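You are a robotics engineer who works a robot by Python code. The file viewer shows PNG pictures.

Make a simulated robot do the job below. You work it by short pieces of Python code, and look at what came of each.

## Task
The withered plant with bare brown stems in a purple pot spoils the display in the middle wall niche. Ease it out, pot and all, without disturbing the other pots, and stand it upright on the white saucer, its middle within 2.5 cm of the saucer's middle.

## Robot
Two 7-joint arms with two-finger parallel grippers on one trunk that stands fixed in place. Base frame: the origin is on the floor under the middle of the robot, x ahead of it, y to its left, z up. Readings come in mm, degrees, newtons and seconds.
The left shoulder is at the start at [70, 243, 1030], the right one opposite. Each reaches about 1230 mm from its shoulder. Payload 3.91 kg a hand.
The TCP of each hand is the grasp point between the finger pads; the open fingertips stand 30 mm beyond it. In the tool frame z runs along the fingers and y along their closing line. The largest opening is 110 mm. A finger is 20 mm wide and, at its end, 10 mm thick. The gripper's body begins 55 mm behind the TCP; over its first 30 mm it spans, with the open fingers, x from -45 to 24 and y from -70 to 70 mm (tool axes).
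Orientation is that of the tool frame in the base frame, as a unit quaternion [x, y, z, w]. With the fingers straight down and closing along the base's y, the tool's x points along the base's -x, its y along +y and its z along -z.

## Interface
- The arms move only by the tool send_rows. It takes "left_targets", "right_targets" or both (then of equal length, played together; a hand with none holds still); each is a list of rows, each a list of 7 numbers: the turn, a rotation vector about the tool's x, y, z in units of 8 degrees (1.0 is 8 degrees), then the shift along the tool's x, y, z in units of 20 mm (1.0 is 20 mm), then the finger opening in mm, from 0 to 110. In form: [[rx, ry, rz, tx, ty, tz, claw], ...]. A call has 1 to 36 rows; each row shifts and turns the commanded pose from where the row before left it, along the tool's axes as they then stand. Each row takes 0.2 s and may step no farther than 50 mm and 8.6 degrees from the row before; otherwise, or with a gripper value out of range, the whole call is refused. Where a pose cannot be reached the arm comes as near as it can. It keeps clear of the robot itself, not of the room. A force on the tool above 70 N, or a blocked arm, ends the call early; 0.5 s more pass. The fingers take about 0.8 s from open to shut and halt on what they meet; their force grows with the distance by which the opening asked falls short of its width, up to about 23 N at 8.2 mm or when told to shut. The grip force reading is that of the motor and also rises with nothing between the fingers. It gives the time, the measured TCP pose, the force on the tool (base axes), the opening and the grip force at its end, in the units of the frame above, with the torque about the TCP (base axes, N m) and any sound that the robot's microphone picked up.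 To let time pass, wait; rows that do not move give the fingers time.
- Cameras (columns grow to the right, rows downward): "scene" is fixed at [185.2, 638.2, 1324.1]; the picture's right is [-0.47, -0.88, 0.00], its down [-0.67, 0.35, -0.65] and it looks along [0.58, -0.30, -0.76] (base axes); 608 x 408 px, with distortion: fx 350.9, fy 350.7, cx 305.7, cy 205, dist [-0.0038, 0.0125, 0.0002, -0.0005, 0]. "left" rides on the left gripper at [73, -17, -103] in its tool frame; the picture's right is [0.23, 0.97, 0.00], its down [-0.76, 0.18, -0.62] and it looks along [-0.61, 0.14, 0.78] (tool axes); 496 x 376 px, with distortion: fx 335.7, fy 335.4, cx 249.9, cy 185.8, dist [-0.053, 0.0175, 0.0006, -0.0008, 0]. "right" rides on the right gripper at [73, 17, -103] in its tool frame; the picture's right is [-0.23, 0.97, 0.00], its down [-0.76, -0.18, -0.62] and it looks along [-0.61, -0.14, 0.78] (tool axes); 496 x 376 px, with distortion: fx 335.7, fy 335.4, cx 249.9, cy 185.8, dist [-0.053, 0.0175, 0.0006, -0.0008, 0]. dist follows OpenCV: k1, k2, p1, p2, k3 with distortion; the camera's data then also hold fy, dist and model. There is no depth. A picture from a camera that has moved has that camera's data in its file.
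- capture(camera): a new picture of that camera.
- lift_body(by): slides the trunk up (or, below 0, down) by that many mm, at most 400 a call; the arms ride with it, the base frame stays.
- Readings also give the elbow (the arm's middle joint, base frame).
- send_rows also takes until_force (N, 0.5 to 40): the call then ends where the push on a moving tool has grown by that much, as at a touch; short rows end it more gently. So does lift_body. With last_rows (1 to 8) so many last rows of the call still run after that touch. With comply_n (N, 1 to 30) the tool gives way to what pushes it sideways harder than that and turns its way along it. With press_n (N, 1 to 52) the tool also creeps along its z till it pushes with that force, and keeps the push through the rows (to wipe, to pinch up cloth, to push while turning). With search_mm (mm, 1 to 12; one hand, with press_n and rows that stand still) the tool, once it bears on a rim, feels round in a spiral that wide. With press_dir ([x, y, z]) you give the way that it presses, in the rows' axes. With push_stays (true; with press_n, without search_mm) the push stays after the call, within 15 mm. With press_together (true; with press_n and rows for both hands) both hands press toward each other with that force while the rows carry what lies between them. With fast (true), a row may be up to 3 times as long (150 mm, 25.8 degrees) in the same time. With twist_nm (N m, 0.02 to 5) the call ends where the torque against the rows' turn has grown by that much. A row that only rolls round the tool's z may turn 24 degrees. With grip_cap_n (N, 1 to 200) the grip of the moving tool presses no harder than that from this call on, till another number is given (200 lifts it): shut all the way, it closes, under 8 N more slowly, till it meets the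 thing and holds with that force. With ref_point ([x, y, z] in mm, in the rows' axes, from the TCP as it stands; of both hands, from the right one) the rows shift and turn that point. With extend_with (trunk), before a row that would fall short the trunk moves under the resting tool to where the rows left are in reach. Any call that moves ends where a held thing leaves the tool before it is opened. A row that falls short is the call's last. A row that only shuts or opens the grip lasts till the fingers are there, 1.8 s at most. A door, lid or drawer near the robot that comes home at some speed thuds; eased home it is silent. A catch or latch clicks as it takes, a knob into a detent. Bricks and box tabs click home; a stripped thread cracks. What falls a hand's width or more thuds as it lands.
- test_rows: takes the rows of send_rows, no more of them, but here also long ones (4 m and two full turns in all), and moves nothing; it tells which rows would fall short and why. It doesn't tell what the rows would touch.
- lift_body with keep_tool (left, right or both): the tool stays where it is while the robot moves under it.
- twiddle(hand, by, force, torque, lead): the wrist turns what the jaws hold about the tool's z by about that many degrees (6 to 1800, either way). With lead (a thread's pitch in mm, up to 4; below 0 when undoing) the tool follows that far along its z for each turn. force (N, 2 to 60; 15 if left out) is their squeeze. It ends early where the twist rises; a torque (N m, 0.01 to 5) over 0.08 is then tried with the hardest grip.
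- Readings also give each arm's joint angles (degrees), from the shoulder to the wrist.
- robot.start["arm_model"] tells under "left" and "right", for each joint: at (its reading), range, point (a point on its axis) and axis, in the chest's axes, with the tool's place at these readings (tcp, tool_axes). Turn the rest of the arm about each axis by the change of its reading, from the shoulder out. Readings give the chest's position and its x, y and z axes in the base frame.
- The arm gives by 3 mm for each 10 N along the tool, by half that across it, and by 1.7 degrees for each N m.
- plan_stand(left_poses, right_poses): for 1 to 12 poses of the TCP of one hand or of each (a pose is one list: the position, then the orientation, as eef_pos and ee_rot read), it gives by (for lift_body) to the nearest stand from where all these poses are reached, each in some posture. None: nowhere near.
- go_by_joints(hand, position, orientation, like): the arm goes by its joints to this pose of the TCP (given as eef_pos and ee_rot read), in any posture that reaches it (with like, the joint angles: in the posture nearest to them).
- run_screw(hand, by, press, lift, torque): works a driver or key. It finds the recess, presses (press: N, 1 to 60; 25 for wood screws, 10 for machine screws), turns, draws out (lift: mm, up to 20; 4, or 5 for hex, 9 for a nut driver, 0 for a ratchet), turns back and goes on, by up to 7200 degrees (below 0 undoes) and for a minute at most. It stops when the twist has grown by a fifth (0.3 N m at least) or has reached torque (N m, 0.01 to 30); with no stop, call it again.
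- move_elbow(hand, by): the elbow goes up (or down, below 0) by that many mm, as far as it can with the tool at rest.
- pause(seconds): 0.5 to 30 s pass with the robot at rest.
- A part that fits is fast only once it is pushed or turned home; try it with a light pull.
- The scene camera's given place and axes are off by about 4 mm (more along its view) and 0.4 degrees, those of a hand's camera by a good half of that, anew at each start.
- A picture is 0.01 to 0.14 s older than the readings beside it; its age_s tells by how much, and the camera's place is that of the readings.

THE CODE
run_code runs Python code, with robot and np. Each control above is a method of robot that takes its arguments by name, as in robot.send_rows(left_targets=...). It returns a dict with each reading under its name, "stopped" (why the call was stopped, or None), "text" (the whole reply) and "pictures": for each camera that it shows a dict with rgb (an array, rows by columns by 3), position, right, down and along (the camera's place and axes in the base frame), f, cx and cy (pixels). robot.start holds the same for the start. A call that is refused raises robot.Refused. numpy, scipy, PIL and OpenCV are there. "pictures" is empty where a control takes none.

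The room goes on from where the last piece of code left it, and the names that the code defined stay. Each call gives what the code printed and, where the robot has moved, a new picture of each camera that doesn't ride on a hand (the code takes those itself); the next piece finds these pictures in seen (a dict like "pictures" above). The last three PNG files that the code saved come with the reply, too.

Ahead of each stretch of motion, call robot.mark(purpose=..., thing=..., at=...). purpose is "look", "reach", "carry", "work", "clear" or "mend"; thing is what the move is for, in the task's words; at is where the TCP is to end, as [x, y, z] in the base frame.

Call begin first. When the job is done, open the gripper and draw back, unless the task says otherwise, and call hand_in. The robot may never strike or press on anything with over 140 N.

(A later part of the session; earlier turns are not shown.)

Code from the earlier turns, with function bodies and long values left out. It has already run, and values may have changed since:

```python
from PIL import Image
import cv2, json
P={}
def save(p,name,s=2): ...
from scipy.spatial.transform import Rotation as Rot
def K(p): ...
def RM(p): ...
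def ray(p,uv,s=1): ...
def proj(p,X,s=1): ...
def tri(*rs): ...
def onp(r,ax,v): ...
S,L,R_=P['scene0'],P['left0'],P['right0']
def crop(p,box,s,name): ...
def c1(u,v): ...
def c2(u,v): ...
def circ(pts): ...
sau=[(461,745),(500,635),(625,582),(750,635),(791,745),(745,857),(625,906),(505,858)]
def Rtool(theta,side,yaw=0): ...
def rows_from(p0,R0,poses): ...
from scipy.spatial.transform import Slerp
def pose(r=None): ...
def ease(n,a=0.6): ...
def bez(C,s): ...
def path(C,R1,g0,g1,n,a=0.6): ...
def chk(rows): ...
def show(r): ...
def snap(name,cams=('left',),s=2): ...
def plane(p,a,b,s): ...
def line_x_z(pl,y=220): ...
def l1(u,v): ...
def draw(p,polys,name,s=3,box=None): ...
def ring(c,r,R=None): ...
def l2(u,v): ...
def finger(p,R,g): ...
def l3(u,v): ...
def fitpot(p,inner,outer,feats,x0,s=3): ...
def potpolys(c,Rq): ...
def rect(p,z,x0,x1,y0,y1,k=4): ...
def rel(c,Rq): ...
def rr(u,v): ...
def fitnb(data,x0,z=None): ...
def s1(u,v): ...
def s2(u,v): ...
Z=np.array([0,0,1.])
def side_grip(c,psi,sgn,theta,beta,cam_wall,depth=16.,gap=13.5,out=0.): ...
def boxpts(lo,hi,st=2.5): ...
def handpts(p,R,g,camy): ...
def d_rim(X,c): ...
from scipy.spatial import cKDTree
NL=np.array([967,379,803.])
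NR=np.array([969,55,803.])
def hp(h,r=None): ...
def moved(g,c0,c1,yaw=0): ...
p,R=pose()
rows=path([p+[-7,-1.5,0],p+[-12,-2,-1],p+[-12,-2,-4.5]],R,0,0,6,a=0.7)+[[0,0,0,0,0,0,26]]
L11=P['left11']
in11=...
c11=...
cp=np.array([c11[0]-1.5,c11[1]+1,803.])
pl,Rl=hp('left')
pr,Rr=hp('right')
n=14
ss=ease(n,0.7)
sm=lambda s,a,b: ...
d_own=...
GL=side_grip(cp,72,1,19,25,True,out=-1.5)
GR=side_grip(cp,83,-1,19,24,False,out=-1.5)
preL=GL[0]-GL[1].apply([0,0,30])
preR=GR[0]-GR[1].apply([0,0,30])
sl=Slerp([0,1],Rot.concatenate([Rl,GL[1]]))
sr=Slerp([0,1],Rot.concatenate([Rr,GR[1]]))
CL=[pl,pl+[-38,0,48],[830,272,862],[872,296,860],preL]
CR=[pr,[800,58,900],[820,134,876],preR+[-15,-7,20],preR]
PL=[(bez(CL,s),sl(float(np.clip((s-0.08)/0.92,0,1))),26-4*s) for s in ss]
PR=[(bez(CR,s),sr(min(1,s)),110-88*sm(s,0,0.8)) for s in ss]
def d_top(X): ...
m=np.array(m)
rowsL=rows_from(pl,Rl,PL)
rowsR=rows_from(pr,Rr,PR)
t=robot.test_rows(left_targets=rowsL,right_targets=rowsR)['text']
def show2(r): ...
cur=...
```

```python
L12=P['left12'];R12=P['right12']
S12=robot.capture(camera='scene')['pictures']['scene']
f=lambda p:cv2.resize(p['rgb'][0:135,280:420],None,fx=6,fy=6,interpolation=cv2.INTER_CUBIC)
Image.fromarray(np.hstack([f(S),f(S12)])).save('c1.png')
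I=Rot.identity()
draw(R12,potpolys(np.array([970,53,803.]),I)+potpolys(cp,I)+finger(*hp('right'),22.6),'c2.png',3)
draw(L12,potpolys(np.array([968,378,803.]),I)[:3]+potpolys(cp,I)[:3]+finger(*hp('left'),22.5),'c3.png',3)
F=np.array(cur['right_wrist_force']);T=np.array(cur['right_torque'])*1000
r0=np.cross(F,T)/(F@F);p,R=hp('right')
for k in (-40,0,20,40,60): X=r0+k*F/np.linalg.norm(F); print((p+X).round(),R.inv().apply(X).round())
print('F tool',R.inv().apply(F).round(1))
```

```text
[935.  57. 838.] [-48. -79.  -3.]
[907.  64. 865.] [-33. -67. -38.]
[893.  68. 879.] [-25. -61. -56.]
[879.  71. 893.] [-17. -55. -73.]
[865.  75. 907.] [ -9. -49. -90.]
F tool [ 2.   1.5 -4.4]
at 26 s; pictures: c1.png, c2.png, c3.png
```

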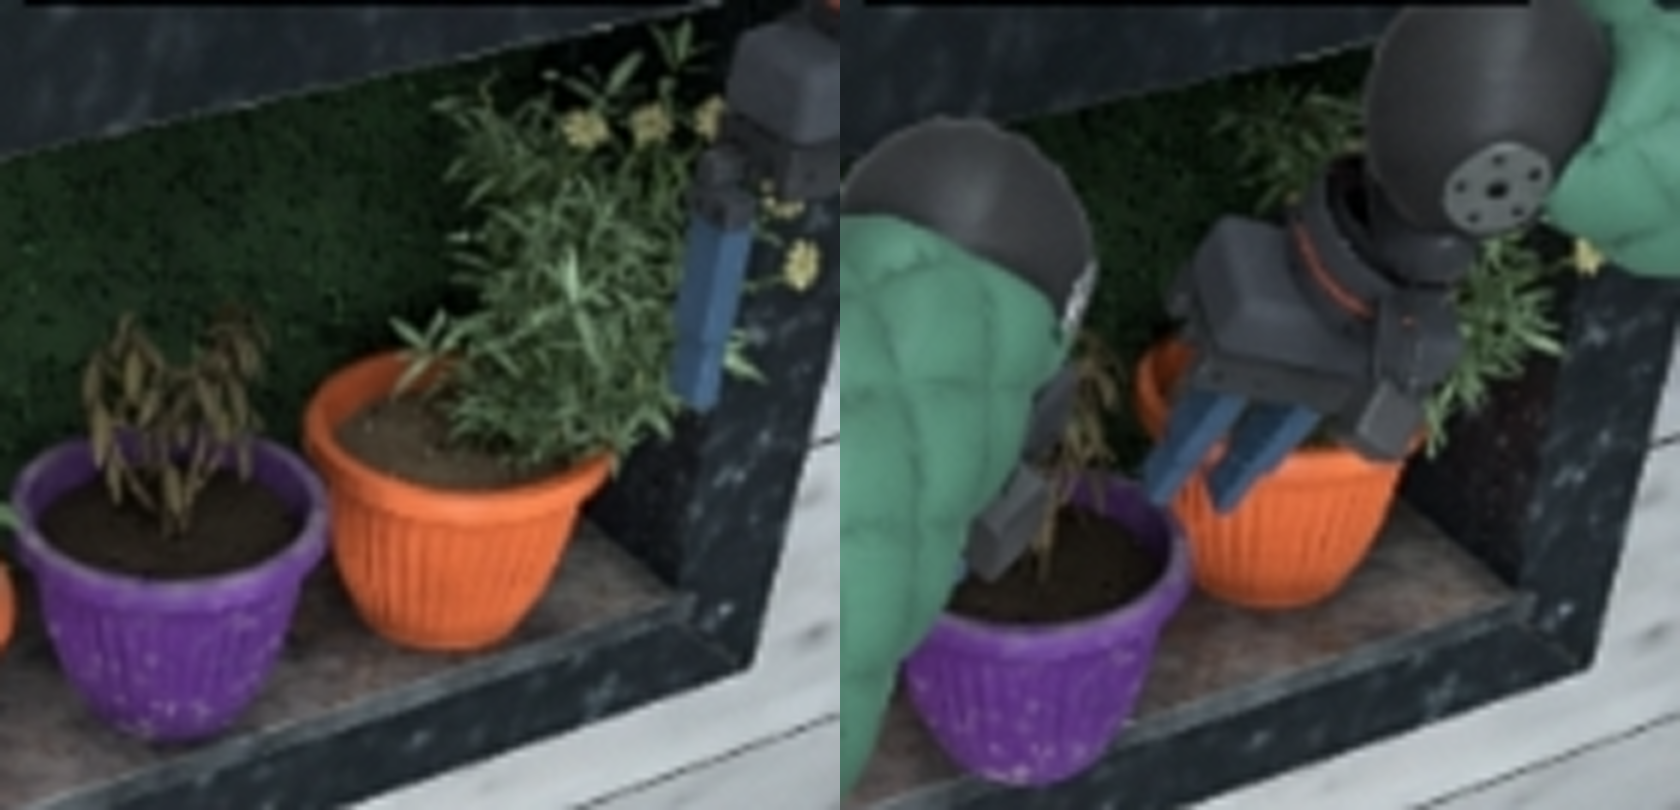

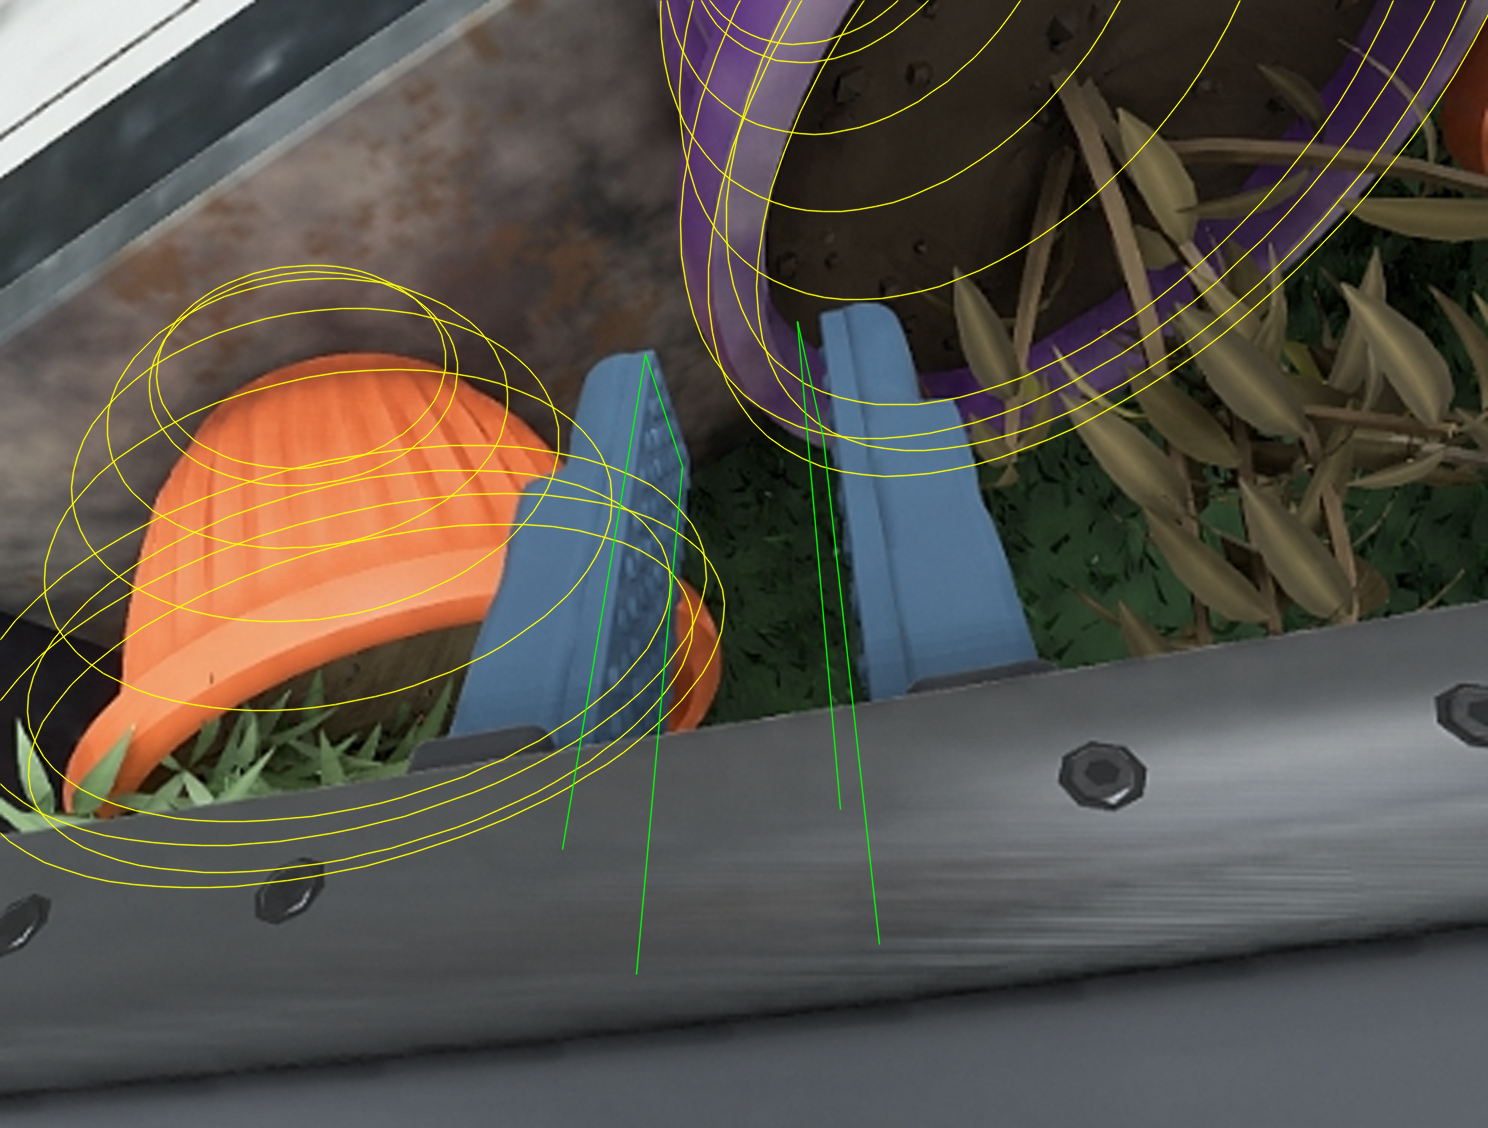

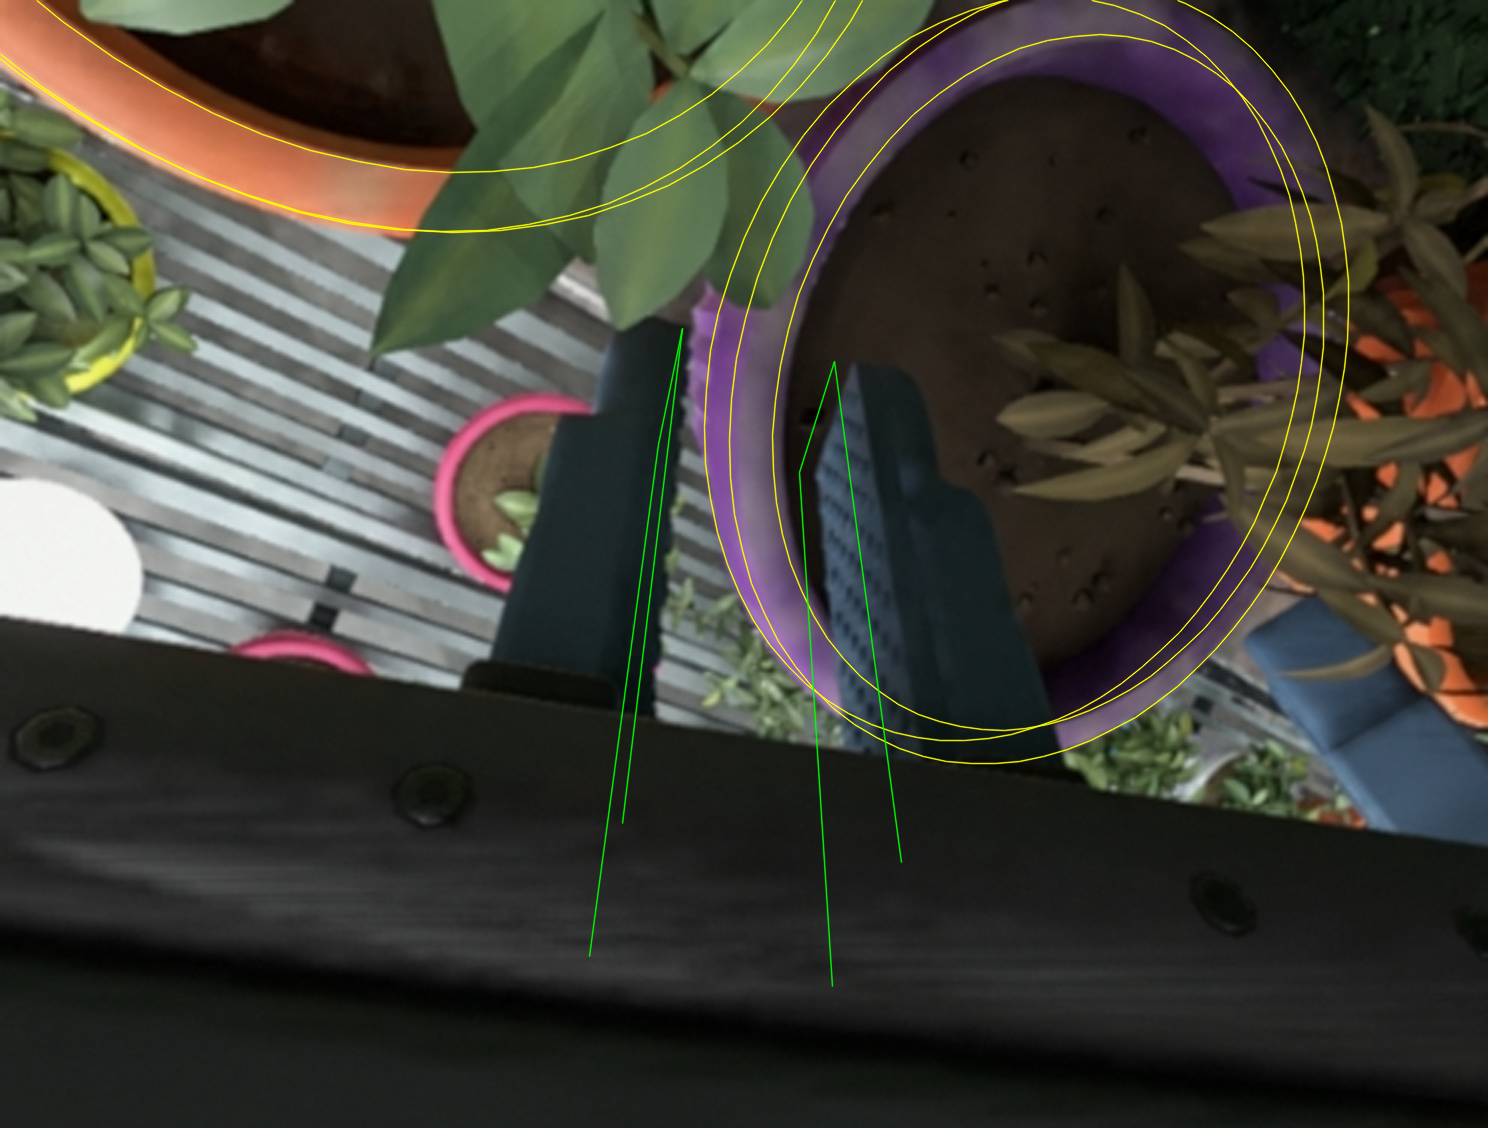

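```python
def r12(u,v): return ray(R12,(u,v),3)
o_out=[(85,800),(130,750),(200,695),(280,648),(360,615),(440,596),(495,590),(712,625),(722,665),(715,700)]
o_in=[(125,800),(170,755),(240,708),(320,666),(400,637),(470,622),(690,660),(690,690)]
for z in (800,804,808): print(z,'out',circ([onp(r12(*q),2,z) for q in o_out]),'in',circ([onp(r12(*q),2,z) for q in o_in]))
p_in=[(848,2),(810,65),(780,145),(765,240),(772,305),(810,345),(1300,250),(1380,155),(1470,25)]
pl_in=[(785,440),(795,340),(825,255),(865,185),(930,110),(1000,62),(1100,42),(1190,75),(1250,140),(795,530),(825,610),(1065,722),(1140,690),(1210,625)]
for z in (798,803,808): print(z,'purple R',circ([onp(r12(*q),2,z) for q in p_in]),'purple L',circ([onp(ray(L12,q,3),2,z) for q in pl_in]))
def s6(u,v): return ray(S,(u+280*6,v),6)
print('base shift',onp(s6(455,650),2,700),onp(s6(435,607),2,700))
print('flower',onp(s6(801,265),2,908),onp(s6(750,258),2,908))
print('bush',tri(c1(1170,430),ray(R_,(590,500),2)),tri(c1(1385,480),ray(R_,(470,365),2)),tri(c1(1270,570),ray(R_,(625,320),2)))
sa=[(2,479),(50,480),(100,503),(135,550),(143,585),(135,620)]
for z in (170,185,200,215,230): print(z,[onp(ray(L12,q,3),2,z)[:2].round() for q in sa[::2]],circ([onp(ray(L12,q,3),2,z) for q in sa])[0],circ([onp(c2(*q),2,z) for q in sau])[0])
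save(S12,'c1.png',3)
```

```text
800 out (array([1002.9,   40.9,   74.7]), np.float64(1.1)) in (array([1005.6,   37.6,   68. ]), np.float64(1.3))
804 out (array([995.1,  45.2,  71.9]), np.float64(1.1)) in (array([997.7,  42. ,  65.4]), np.float64(1.2))
808 out (array([987.4,  49.5,  69.1]), np.float64(1.0)) in (array([989.9,  46.3,  62.9]), np.float64(1.1))
798 purple R (array([935.1, 233.9,  71. ]), np.float64(3.1)) purple L (array([934.6, 218.8,  67.7]), np.float64(3.1))
803 purple R (array([928.6, 230.3,  67.7]), np.float64(3.0)) purple L (array([933.2, 223.3,  65.5]), np.float64(3.0))
808 purple R (array([922.2, 226.7,  64.5]), np.float64(2.8)) purple L (array([931.9, 227.9,  63.3]), np.float64(3.0))
base shift [940.4  66.2 700. ] [978.4  53.9 700. ]
flower [862.4 -34.7 908. ] [878.1 -19.4 908. ]
bush (array([955.3,   1.2, 843.7]), [7.7, 7.7]) (array([863.1, -21.1, 862.8]), [8.2, 8.2]) (array([866.3,  24.5, 843.5]), [3.6, 3.6])
170 [array([658., 444.]), array([666., 387.]), array([621., 341.])] [596.7 408.4  71.8] [602.2 410.3  70.2]
185 [array([662., 443.]), array([670., 386.]), array([626., 341.])] [602.4 407.5  70.4] [596.8 413.3  69.3]
200 [array([667., 441.]), array([675., 386.]), array([631., 342.])] [608.  406.6  69.1] [591.4 416.3  68.4]
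215 [array([671., 439.]), array([679., 385.]), array([636., 342.])] [613.8 405.6  67.6] [586.  419.2  67.5]
230 [array([676., 438.]), array([683., 385.]), array([642., 342.])] [619.5 404.7  66.3] [580.5 422.2  66.6]
at 26 s; pictures: c1.png
```

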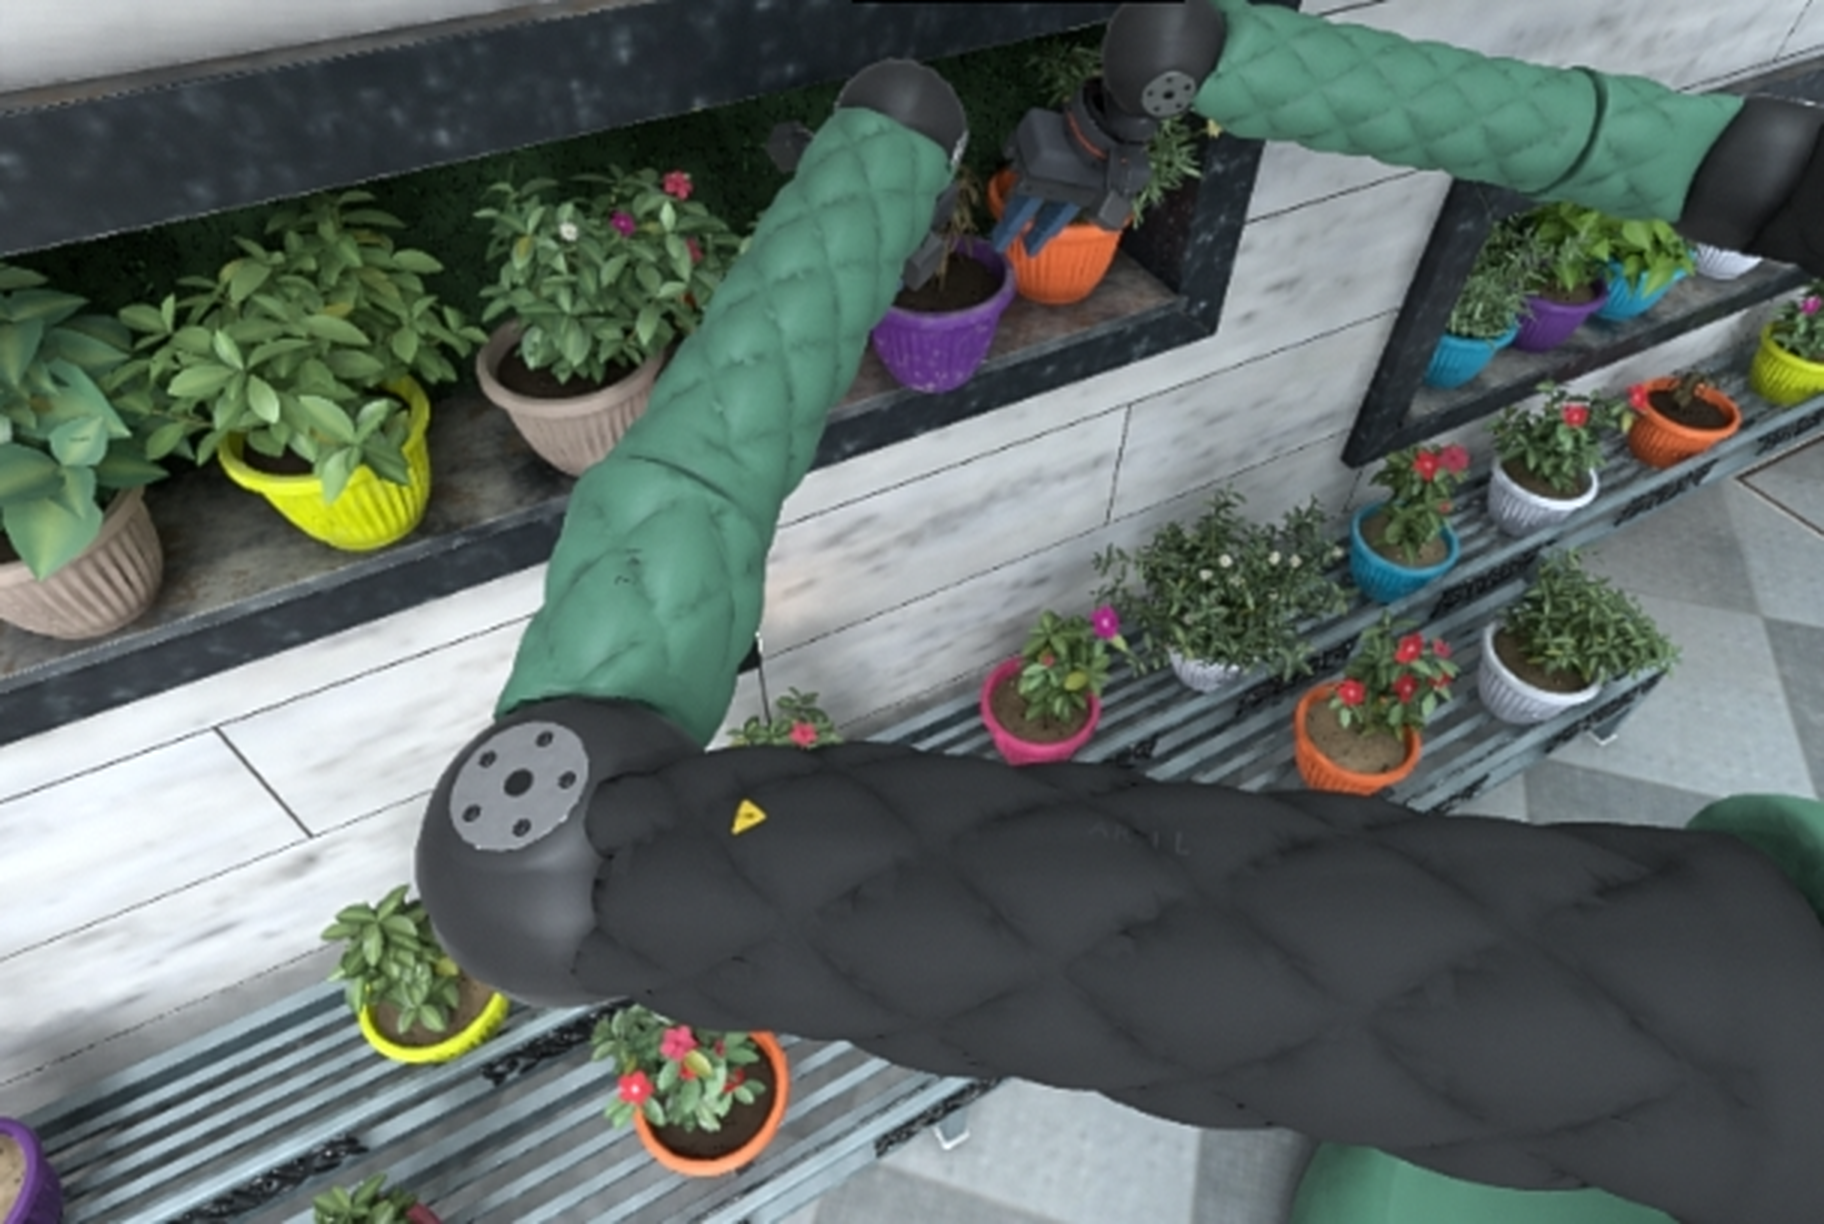

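```python
def side_grip(c,psi,sgn,theta,beta,cam_wall,depth=15.5,out=0.):
    ps,th,be=np.radians([psi,theta,beta])
    er=np.array([-np.cos(ps),sgn*np.sin(ps),0]); t=np.array([-np.sin(ps),-sgn*np.cos(ps),0])
    w=np.cos(th)*Z+np.sin(th)*er; n=np.cos(th)*er-np.sin(th)*Z
    u=np.cos(be)*w+np.sin(be)*t; z=-u
    y=n; x=np.cross(y,z); xw=-t*np.cos(be)+w*np.sin(be)
    if (x@xw>0)!=cam_wall: x,y=-x,-y
    d=depth/np.cos(th); back=d*np.tan(be); fwd=d/np.tan(be) if 20*np.sin(be)>d else 20*np.cos(be)-(d-20*np.sin(be))*np.tan(be)
    sag=((back+fwd)/2)**2/132; gap=9.5*np.cos(th)+10.5*np.sin(th)+sag
    M=np.array(c,float)+er*(66.5-sag)+n*(gap/2+out)
    Pc=M-w*d-t*(back-fwd)/2
    return Pc+10*xw+29*u,Rot.from_matrix(np.c_[x,y,z])
cp=np.array([932.5,225.5,803.]); NR=np.array([1005,42,803.]); NL=np.array([967,377,803.])
Xc=np.array([893,68,879.])
ns=[np.array(v)/np.linalg.norm(v) for v in [(-0.7,0.18,0.7),(-0.93,0.25,0.28),(-0.71,0.69,0.1)]]
def d_bush(X):
    ds=[np.linalg.norm(X-(Xc-80*v),axis=1).min()-80 for v in ns]
    m=(X[:,2]>800); ds.append(np.linalg.norm(X[m][:,:2]-[960,15],axis=1).min()-85); return np.array(ds)
def d_lf(X): return np.linalg.norm(X-[965,375,845],axis=1).min()
def d_pl(X):
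    return np.hypot(np.linalg.norm(X[:,:2]-cp[:2],axis=1),np.maximum(X[:,2]-860,0)).min()
def local(g,camy):
    F,Bd,W=handpts(np.zeros(3),Rot.identity(),g,camy); return F[::7],Bd[::2]
FLl,BLl=local(22,-17);FRl,BRl=local(24,17)
Fa,Ba,_=handpts(*hp('left'),22,-17);Fb,Bb,_=handpts(*hp('right'),22,17)
print('now: bush',d_bush(Bb).round(),'left foliage',d_lf(np.vstack([Fa,Ba])).round(),'plant',d_pl(Ba).round(),d_pl(Bb).round())
import itertools
Ls=[]
for a in itertools.product((66,70,74),(10,15,20,25),(25,32,40,50)):
    g=side_grip(cp,a[0],1,a[1],a[2],True,out=-1.5);F=g[0]+g[1].apply(FLl);B_=g[0]+g[1].apply(BLl)
    Ls.append((a,d_rim(F,NL),d_lf(F),d_lf(B_),d_pl(B_),cKDTree(np.vstack([B_,F])),g[0]+g[1].apply([0,0,-190])))
Rs=[]
for a in itertools.product((75,82,90,97),(0,8,15,22),(40,50,60,70,78)):
    g=side_grip(cp,a[0],-1,a[1],a[2],False,out=-1);F=g[0]+g[1].apply(FRl);B_=g[0]+g[1].apply(BRl)
    Rs.append((a,d_rim(F,NR),d_bush(np.vstack([F,B_])).min(),d_pl(B_),B_,g[0]+g[1].apply([0,0,-190])))
res=[]
for l in Ls:
    if l[1]<4.5: continue
    for r in Rs:
        if r[1]<5 or r[2]<3 or l[0][0]+r[0][0]<150: continue
        mu=l[5].query(r[4])[0].min(); res.append((min(mu,r[2]),l[0],r[0],*[round(float(v)) for v in (mu,r[2],l[1],l[2],l[3],l[4],r[3],np.linalg.norm(l[6]-r[5]))]))
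res.sort(key=lambda q:-q[0])
print('mutual,bush,Lrim,Lfol fingers,Lfol body,plantL,plantR,wrists')
for q in res[:25]: print(q[1:])
for r in Rs:
    if r[0][0] in (82,90): print(r[0],r[2].round(),end=' | ')
```

```text
now: bush [ -8. -16. -21. -21.] left foliage 90.0 plant 73.0 72.0
mutual,bush,Lrim,Lfol fingers,Lfol body,plantL,plantR,wrists
((70, 15, 25), (82, 22, 70), 5, 4, 8, 90, 95, 44, 58, 204)
((70, 20, 25), (82, 22, 70), 8, 4, 8, 91, 92, 51, 58, 210)
((70, 25, 25), (82, 22, 70), 14, 4, 9, 92, 88, 57, 58, 216)
((70, 25, 32), (82, 22, 70), 5, 4, 8, 94, 101, 59, 58, 196)
((70, 20, 25), (82, 22, 60), 8, 4, 8, 91, 92, 51, 61, 206)
((70, 25, 25), (82, 22, 60), 15, 4, 9, 92, 88, 57, 61, 214)
((70, 25, 32), (82, 22, 60), 8, 4, 8, 94, 101, 59, 61, 195)
((70, 10, 25), (82, 22, 60), 4, 4, 8, 89, 97, 38, 61, 189)
((70, 20, 25), (82, 8, 50), 4, 3, 8, 91, 92, 51, 48, 172)
((70, 25, 32), (82, 8, 50), 4, 3, 8, 94, 101, 59, 48, 166)
((70, 20, 25), (82, 15, 60), 6, 3, 8, 91, 92, 51, 56, 193)
((70, 25, 25), (82, 15, 60), 8, 3, 9, 92, 88, 57, 56, 202)
((70, 25, 32), (82, 15, 60), 3, 3, 8, 94, 101, 59, 56, 182)
((70, 25, 40), (82, 22, 60), 3, 4, 7, 96, 113, 61, 61, 174)
((70, 20, 32), (82, 15, 60), 3, 3, 8, 93, 103, 53, 56, 174)
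((70, 20, 32), (82, 22, 70), 3, 4, 8, 93, 103, 53, 58, 190)
((70, 20, 32), (82, 22, 60), 3, 4, 8, 93, 103, 53, 61, 186)
((70, 25, 40), (82, 15, 60), 3, 3, 7, 96, 113, 61, 56, 161)
((70, 25, 40), (82, 22, 70), 3, 4, 7, 96, 113, 61, 58, 173)
((70, 20, 50), (82, 15, 60), 3, 3, 6, 93, 125, 58, 56, 128)
((70, 25, 40), (82, 8, 50), 3, 3, 7, 96, 113, 61, 48, 149)
((70, 15, 50), (82, 8, 50), 2, 3, 6, 92, 126, 54, 48, 111)
((70, 15, 40), (82, 8, 50), 2, 3, 7, 93, 114, 50, 48, 126)
((70, 15, 32), (82, 15, 60), 2, 3, 7, 92, 104, 47, 56, 165)
((70, 20, 40), (82, 15, 60), 2, 3, 7, 94, 113, 55, 56, 152)
(82, 0, 40) 3.0 | (82, 0, 50) 3.0 | (82, 0, 60) 2.0 | (82, 0, 70) 1.0 | (82, 0, 78) 2.0 | (82, 8, 40) 1.0 | (82, 8, 50) 3.0 | (82, 8, 60) 2.0 | (82, 8, 70) 1.0 | (82, 8, 78) 2.0 | (82, 15, 40) -8.0 | (82, 15, 50) 2.0 | (82, 15, 60) 3.0 | (82, 15, 70) 2.0 | (82, 15, 78) 2.0 | (82, 22, 40) -16.0 | (82, 22, 50) -5.0 | (82, 22, 60) 4.0 | (82, 22, 70) 4.0 | (82, 22, 78) 1.0 | (90, 0, 40) -8.0 | (90, 0, 50) -1.0 | (90, 0, 60) -1.0 | (90, 0, 70) -1.0 | (90, 0, 78) -6.0 | (90, 8, 40) -19.0 | (90, 8, 50) -7.0 | (90, 8, 60) -4.0 | (90, 8, 70) -4.0 | (90, 8, 78) -11.0 | (90, 15, 40) -26.0 | (90, 15, 50) -17.0 | (90, 15, 60) -12.0 | (90, 15, 70) -10.0 | (90, 15, 78) -17.0 | (90, 22, 40) -35.0 | (90, 22, 50) -26.0 | (90, 22, 60) -19.0 | (90, 22, 70) -16.0 | (90, 22, 78) -21.0 |
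at 26 s; pictures: none, as the robot has not moved
```

```python
def boxlines(p,R,lo,hi,col):
    c=lambda i,j,k:p+R.apply([(lo,hi)[i][0],(lo,hi)[j][1],(lo,hi)[k][2]])
    o=[([c(0,0,k),c(1,0,k),c(1,1,k),c(0,1,k),c(0,0,k)],col) for k in (0,1)]
    return o+[([c(i,j,0),c(i,j,1)],col) for i in (0,1) for j in (0,1)]
p,R=hp('right')
draw(S12,boxlines(p,R,(-45,-70,-85),(24,70,-55),(255,255,0))+finger(p,R,22.6),'c1.png',14,(325,20,395,95))
p,R=hp('right',robot.start)
draw(S,boxlines(p,R,(-45,-70,-85),(24,70,-55),(255,255,0))+finger(p,R,110),'c2.png',14,(385,0,465,75))
im=cv2.resize(S12['rgb'][15:100,325:400],None,fx=14,fy=14,interpolation=cv2.INTER_CUBIC); Image.fromarray((255*(im/255.)**0.6).astype(np.uint8)).save('c3.png')
```

```text
at 26 s; pictures: c1.png, c2.png, c3.png
```

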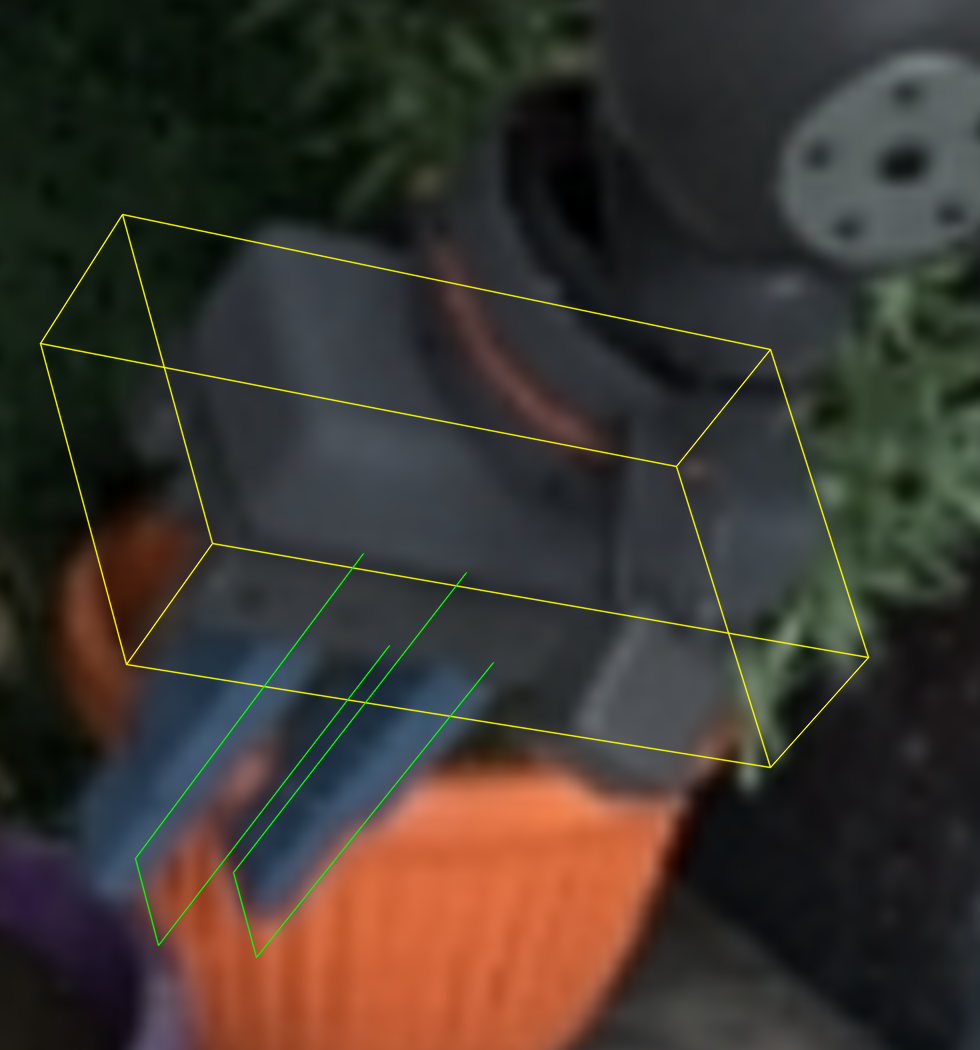

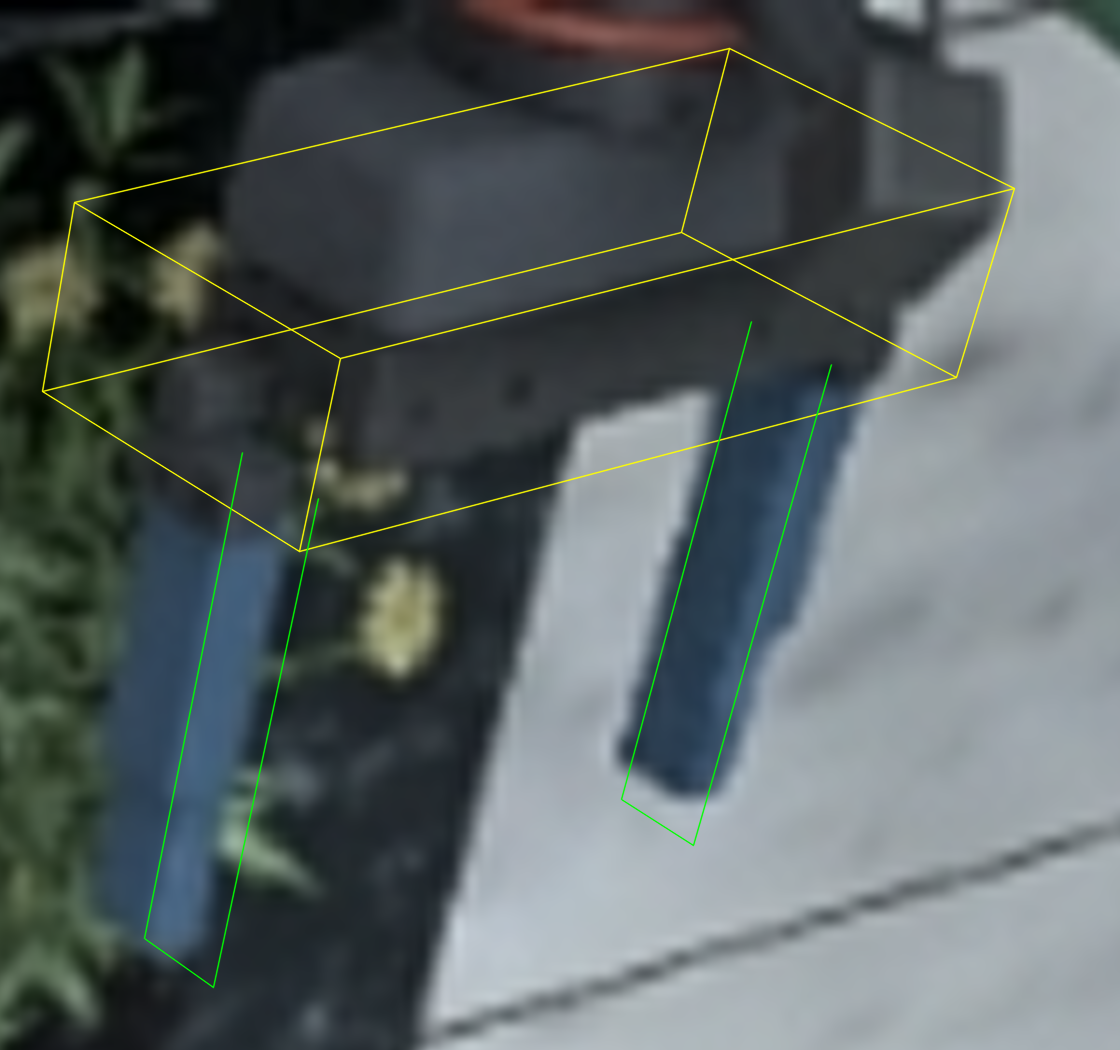

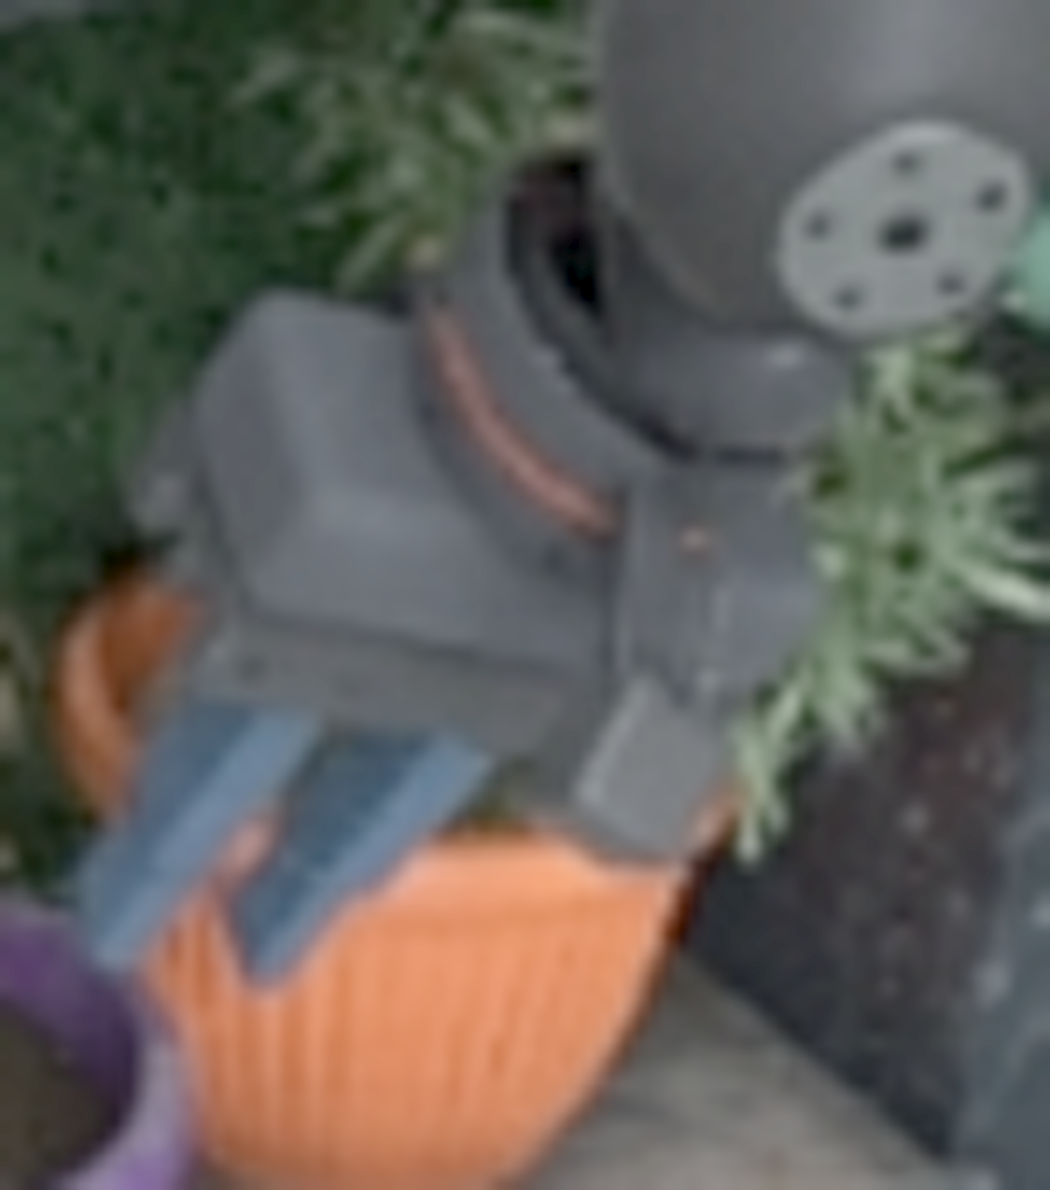

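```python
def cyl(r,z0,z1):
    a=np.linspace(0,2*np.pi,40,endpoint=False); return np.vstack([np.c_[r*np.cos(a),r*np.sin(a),0*a+z] for z in np.arange(z0,z1+1,6)])
def handpts(p,R,g,camy):
    F=[]
    for s in (1,-1):
        for z0,z1,th in ((5,29,10),(-55,5,16)):
            a,b=sorted([s*g/2,s*(g/2+th)]); F.append(boxpts((-10,a,z0),(10,b,z1),1.5))
    Bd=np.vstack([boxpts((-45,-58,-78),(24,58,-55),5),boxpts((-32,-56,-108),(24,56,-78),5),cyl(38,-156,-108),boxpts((58,camy-16,-128),(92,camy+16,-96),5),boxpts((24,camy-16,-140),(60,camy+16,-115),5)])
    return p+R.apply(np.vstack(F)),p+R.apply(Bd),p+R.apply([0,0,-190])
FLl,BLl=local(22,-17);FRl,BRl=local(24,17)
Fa,Ba,_=handpts(*hp('left'),22,-17);Fb,Bb,_=handpts(*hp('right'),22,17)
b0=d_bush(Bb);print('now',b0.round(),d_bush(Fb).round(),d_lf(Fa).round(),d_lf(Ba).round(),cKDTree(Ba).query(Bb)[0].min())
Ls=[]
for a in itertools.product((70,72,74),(12,19,25),(25,32,40)):
    g=side_grip(cp,a[0],1,a[1],a[2],True,out=-1.5);F=g[0]+g[1].apply(FLl);B_=g[0]+g[1].apply(BLl)
    Ls.append((a,d_rim(F,NL),d_lf(F),d_lf(B_),d_pl(B_),cKDTree(np.vstack([B_,F])),g[0]+g[1].apply([0,0,-190])))
Rs=[]
for a in itertools.product((76,80,84,88),(0,8,15,22),(45,52,60,70)):
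    g=side_grip(cp,a[0],-1,a[1],a[2],False,out=-1);F=g[0]+g[1].apply(FRl);B_=g[0]+g[1].apply(BRl)
    Rs.append((a,d_rim(F,NR),(d_bush(B_)-b0).min(),d_pl(B_),B_,g[0]+g[1].apply([0,0,-190]),(d_bush(F)-b0).min()))
res=[]
for l in Ls:
    if l[1]<4.5: continue
    for r in Rs:
        if r[1]<5 or r[2]<8 or l[0][0]+r[0][0]<152: continue
        mu=l[5].query(r[4])[0].min(); res.append((min(mu,r[2]),l[0],r[0],*[round(float(v)) for v in (mu,r[2],r[6],l[1],l[2],l[3],l[4],r[3],np.linalg.norm(l[6]-r[5]))]))
res.sort(key=lambda q:-q[0])
print('mutual,bush body,bush fingers,Lrim,Lfol fingers,Lfol body,plantL,plantR,wrists')
for q in res[:25]: print(q[1:])
for r in Rs:
    if r[0][0] in (80,84): print(r[0],r[2].round(),end=' | ')
```

```text
now [ -5. -14. -12. -15.] [-5. 12. 31. 29.] 90.0 106.0 51.78360169634641
mutual,bush body,bush fingers,Lrim,Lfol fingers,Lfol body,plantL,plantR,wrists
((72, 25, 25), (80, 8, 70), 20, 24, 6, 6, 89, 84, 57, 48, 199)
((72, 25, 25), (80, 8, 60), 20, 22, 7, 6, 89, 84, 57, 49, 189)
((72, 19, 25), (80, 15, 70), 18, 18, 7, 5, 88, 89, 50, 53, 201)
((72, 25, 25), (80, 15, 70), 25, 18, 7, 6, 89, 84, 57, 53, 208)
((72, 25, 32), (80, 15, 70), 19, 18, 7, 5, 91, 96, 59, 53, 187)
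((72, 25, 25), (80, 8, 52), 19, 18, 9, 6, 89, 84, 57, 46, 184)
((72, 25, 25), (84, 0, 60), 18, 22, 6, 6, 89, 84, 57, 42, 185)
((72, 25, 25), (84, 0, 52), 18, 20, 7, 6, 89, 84, 57, 38, 176)
((72, 25, 25), (84, 0, 70), 17, 21, 6, 6, 89, 84, 57, 44, 200)
((72, 25, 25), (84, 0, 45), 18, 17, 7, 6, 89, 84, 57, 34, 172)
((72, 19, 25), (80, 15, 60), 19, 16, 8, 5, 88, 89, 50, 55, 192)
((72, 25, 25), (80, 15, 60), 26, 16, 8, 6, 89, 84, 57, 55, 202)
((72, 25, 32), (80, 15, 60), 18, 16, 8, 5, 91, 96, 59, 55, 182)
((70, 25, 25), (84, 0, 60), 15, 22, 6, 9, 92, 87, 57, 42, 180)
((70, 25, 25), (84, 0, 52), 15, 20, 7, 9, 92, 87, 57, 38, 171)
((70, 25, 25), (84, 0, 45), 15, 17, 7, 9, 92, 87, 57, 34, 167)
((70, 19, 25), (84, 8, 70), 16, 15, 6, 8, 91, 92, 50, 48, 197)
((70, 25, 25), (84, 8, 70), 23, 15, 6, 9, 92, 87, 57, 48, 204)
((70, 25, 32), (84, 8, 70), 16, 15, 6, 8, 94, 100, 59, 48, 184)
((72, 19, 25), (84, 8, 70), 19, 15, 6, 5, 88, 89, 50, 48, 201)
((72, 25, 25), (84, 8, 70), 25, 15, 6, 6, 89, 84, 57, 48, 209)
((72, 25, 32), (84, 8, 70), 19, 15, 6, 5, 91, 96, 59, 48, 189)
((70, 25, 25), (84, 0, 70), 14, 21, 6, 9, 92, 87, 57, 44, 195)
((72, 12, 25), (80, 22, 70), 16, 14, 9, 5, 87, 91, 40, 57, 200)
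((72, 19, 25), (80, 22, 70), 23, 14, 9, 5, 88, 89, 50, 57, 209)
(80, 0, 45) 23.0 | (80, 0, 52) 27.0 | (80, 0, 60) 30.0 | (80, 0, 70) 30.0 | (80, 8, 45) 13.0 | (80, 8, 52) 18.0 | (80, 8, 60) 22.0 | (80, 8, 70) 24.0 | (80, 15, 45) 4.0 | (80, 15, 52) 11.0 | (80, 15, 60) 16.0 | (80, 15, 70) 18.0 | (80, 22, 45) -3.0 | (80, 22, 52) 4.0 | (80, 22, 60) 11.0 | (80, 22, 70) 14.0 | (84, 0, 45) 17.0 | (84, 0, 52) 20.0 | (84, 0, 60) 22.0 | (84, 0, 70) 21.0 | (84, 8, 45) 5.0 | (84, 8, 52) 10.0 | (84, 8, 60) 13.0 | (84, 8, 70) 15.0 | (84, 15, 45) -4.0 | (84, 15, 52) 2.0 | (84, 15, 60) 6.0 | (84, 15, 70) 8.0 | (84, 22, 45) -13.0 | (84, 22, 52) -6.0 | (84, 22, 60) 0.0 | (84, 22, 70) 4.0 |
at 26 s; pictures: none, as the robot has not moved
```

```python
cp=np.array([932.5,223,803.])
GL=side_grip(cp,72,1,22,25,True,out=-1.5);GR=side_grip(cp,81,-1,8,58,False,out=-0.5)
wR=GR[1].apply([-np.sin(np.radians(58)),0,-np.cos(np.radians(58))]); print('wR',wR.round(2))
preL=GL[0]-GL[1].apply([0,0,25]);preR=GR[0]+wR*19-GR[1].apply([0,0,6])
pl,Rl=hp('left');pr,Rr=hp('right')
ss=ease(8,0.7);sl=Slerp([0,1],Rot.concatenate([Rl,GL[1]]));sr=Slerp([0,1],Rot.concatenate([Rr,GR[1]]))
PL=[(bez([pl,preL],s),sl(min(1,s)),22) for s in ss]
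PR=[(bez([pr,(pr+preR)/2+[-4,0,3],preR],s),sr(min(1,s)),22+2*s) for s in ss]
ins=[((preL+(GL[0]-preL)*s,GL[1],22),(preR+(GR[0]-preR)*s,GR[1],24)) for s in (.33,.66,1)]
for a,b in list(zip(PL,PR))+ins:
    Fa,Ba,Wa=handpts(*a,-17);Fb,Bb,Wb=handpts(*b,17)
    print(a[0].round(),b[0].round(),'own',d_own(Fa).round(1),d_own(Fb).round(1),d_own(Bb).round(),'nb',d_rim(Fa,NL).round(),d_rim(Fb,NR).round(),'mut',cKDTree(np.vstack([Ba,Fa])).query(Bb)[0].min().round(),'bush',(d_bush(Bb)-b0).round(),'top',d_top(Ba).round())
for yaw in (0,15):
    rows={}
    for h,g,pre in (('left',GL,preL),('right',GR,preR)):
        seq=[(pre,g[1]),g]+[moved(g,cp,c,y) for c,y in [(cp+[0,0,12],0),([790,230,820],0),([640,380,640],yaw*.8),([600,409,480],yaw),([600,409,250],yaw)]]
        rows[h+'_targets']=rows_from(*hp(h),[(q,R,20) for q,R in seq])
    print(yaw,robot.test_rows(**rows)['text'])
rowsL=rows_from(pl,Rl,PL);rowsR=rows_from(pr,Rr,PR);chk(rowsL);chk(rowsR)
```

```text
wR [-0.02 -0.14  0.99]
[888. 299. 839.] [903. 145. 841.] own 10.9 10.6 83.0 nb 14.0 46.0 mut 49.0 bush [3. 4. 3. 3.] top 20.0
[888. 299. 839.] [902. 146. 840.] own 10.5 10.4 80.0 nb 14.0 45.0 mut 44.0 bush [8. 9. 8. 8.] top 21.0
[889. 299. 838.] [902. 147. 839.] own 10.0 10.1 75.0 nb 13.0 45.0 mut 39.0 bush [14. 17. 15. 15.] top 21.0
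[889. 299. 837.] [902. 148. 838.] own 9.4 9.8 69.0 nb 13.0 44.0 mut 33.0 bush [19. 24. 23. 23.] top 22.0
[889. 298. 836.] [902. 149. 836.] own 8.8 9.5 62.0 nb 12.0 44.0 mut 29.0 bush [25. 31. 30. 31.] top 23.0
[890. 298. 836.] [903. 151. 835.] own 8.4 9.2 54.0 nb 12.0 43.0 mut 27.0 bush [29. 37. 37. 38.] top 24.0
[890. 298. 835.] [904. 152. 833.] own 8.0 9.1 48.0 nb 12.0 43.0 mut 26.0 bush [32. 41. 41. 43.] top 24.0
[890. 298. 835.] [904. 152. 832.] own 7.9 9.0 44.0 nb 12.0 43.0 mut 25.0 bush [33. 44. 44. 46.] top 25.0
[895. 296. 828.] [906. 153. 825.] own 5.1 7.1 37.0 nb 9.0 39.0 mut 22.0 bush [28. 40. 42. 45.] top 28.0
[899. 295. 821.] [908. 154. 818.] own 3.2 6.2 29.0 nb 8.0 37.0 mut 20.0 bush [23. 37. 41. 44.] top 33.0
[903. 293. 814.] [910. 154. 810.] own 3.1 4.8 22.0 nb 8.0 36.0 mut 18.0 bush [18. 35. 40. 43.] top 39.0
0 every row is in reach
15 every row is in reach
max step 0.9 max turn 0.48
max step 2.2 max turn 5.9
at 26 s; pictures: scene
```

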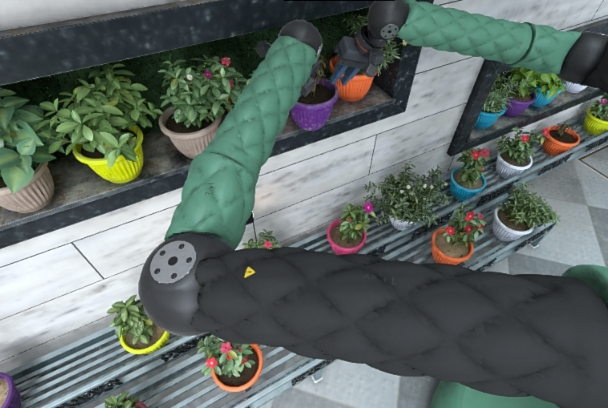

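```python
robot.mark(purpose='mend',thing='withered plant in the purple pot',at=list(preR))
cur=robot.send_rows(left_targets=rowsL,right_targets=rowsR); show2(cur); print(preL,preR)
snap('13',('left','right'),3)
L13=P['left13'];R13=P['right13']
draw(R13,potpolys(cp,I)[:3]+finger(*hp('right'),24),'right_13.png',3)
draw(L13,potpolys(cp,I)[:3]+finger(*hp('left'),22.5),'left_13.png',3)
```

```text
stopped None clock 28.7
left eef_pos=[890.1, 298.2, 836.6] ee_rot=[0.94, 0.189, 0.239, 0.15] wrist_force=[0.4, -0.1, 1.0] torque=[0.0, 0.0, -0.03] finger_gap=22.5 gripper_force=0.0 joint angles=[74.5, 53.6, -71.8, 101.0, 67.2, -67.2, -109.7] elbow=[411.0, 655.1, 950.6]
right eef_pos=[902.4, 150.9, 834.2] ee_rot=[0.103, 0.868, 0.032, 0.484] wrist_force=[-0.4, 1.3, 0.4] torque=[0.01, 0.0, 0.04] finger_gap=23.3 gripper_force=0.0 joint angles=[78.7, 12.8, -85.4, 91.8, 20.9, -83.8, 94.1] elbow=[599.4, -325.5, 926.7]
chest [10.9, 3.4, 1029.9]
[890.32348882 297.80351702 834.79801389] [904.31070513 152.08278047 832.23309896]
at 29 s; pictures: scene, right_13.png, left_13.png
```

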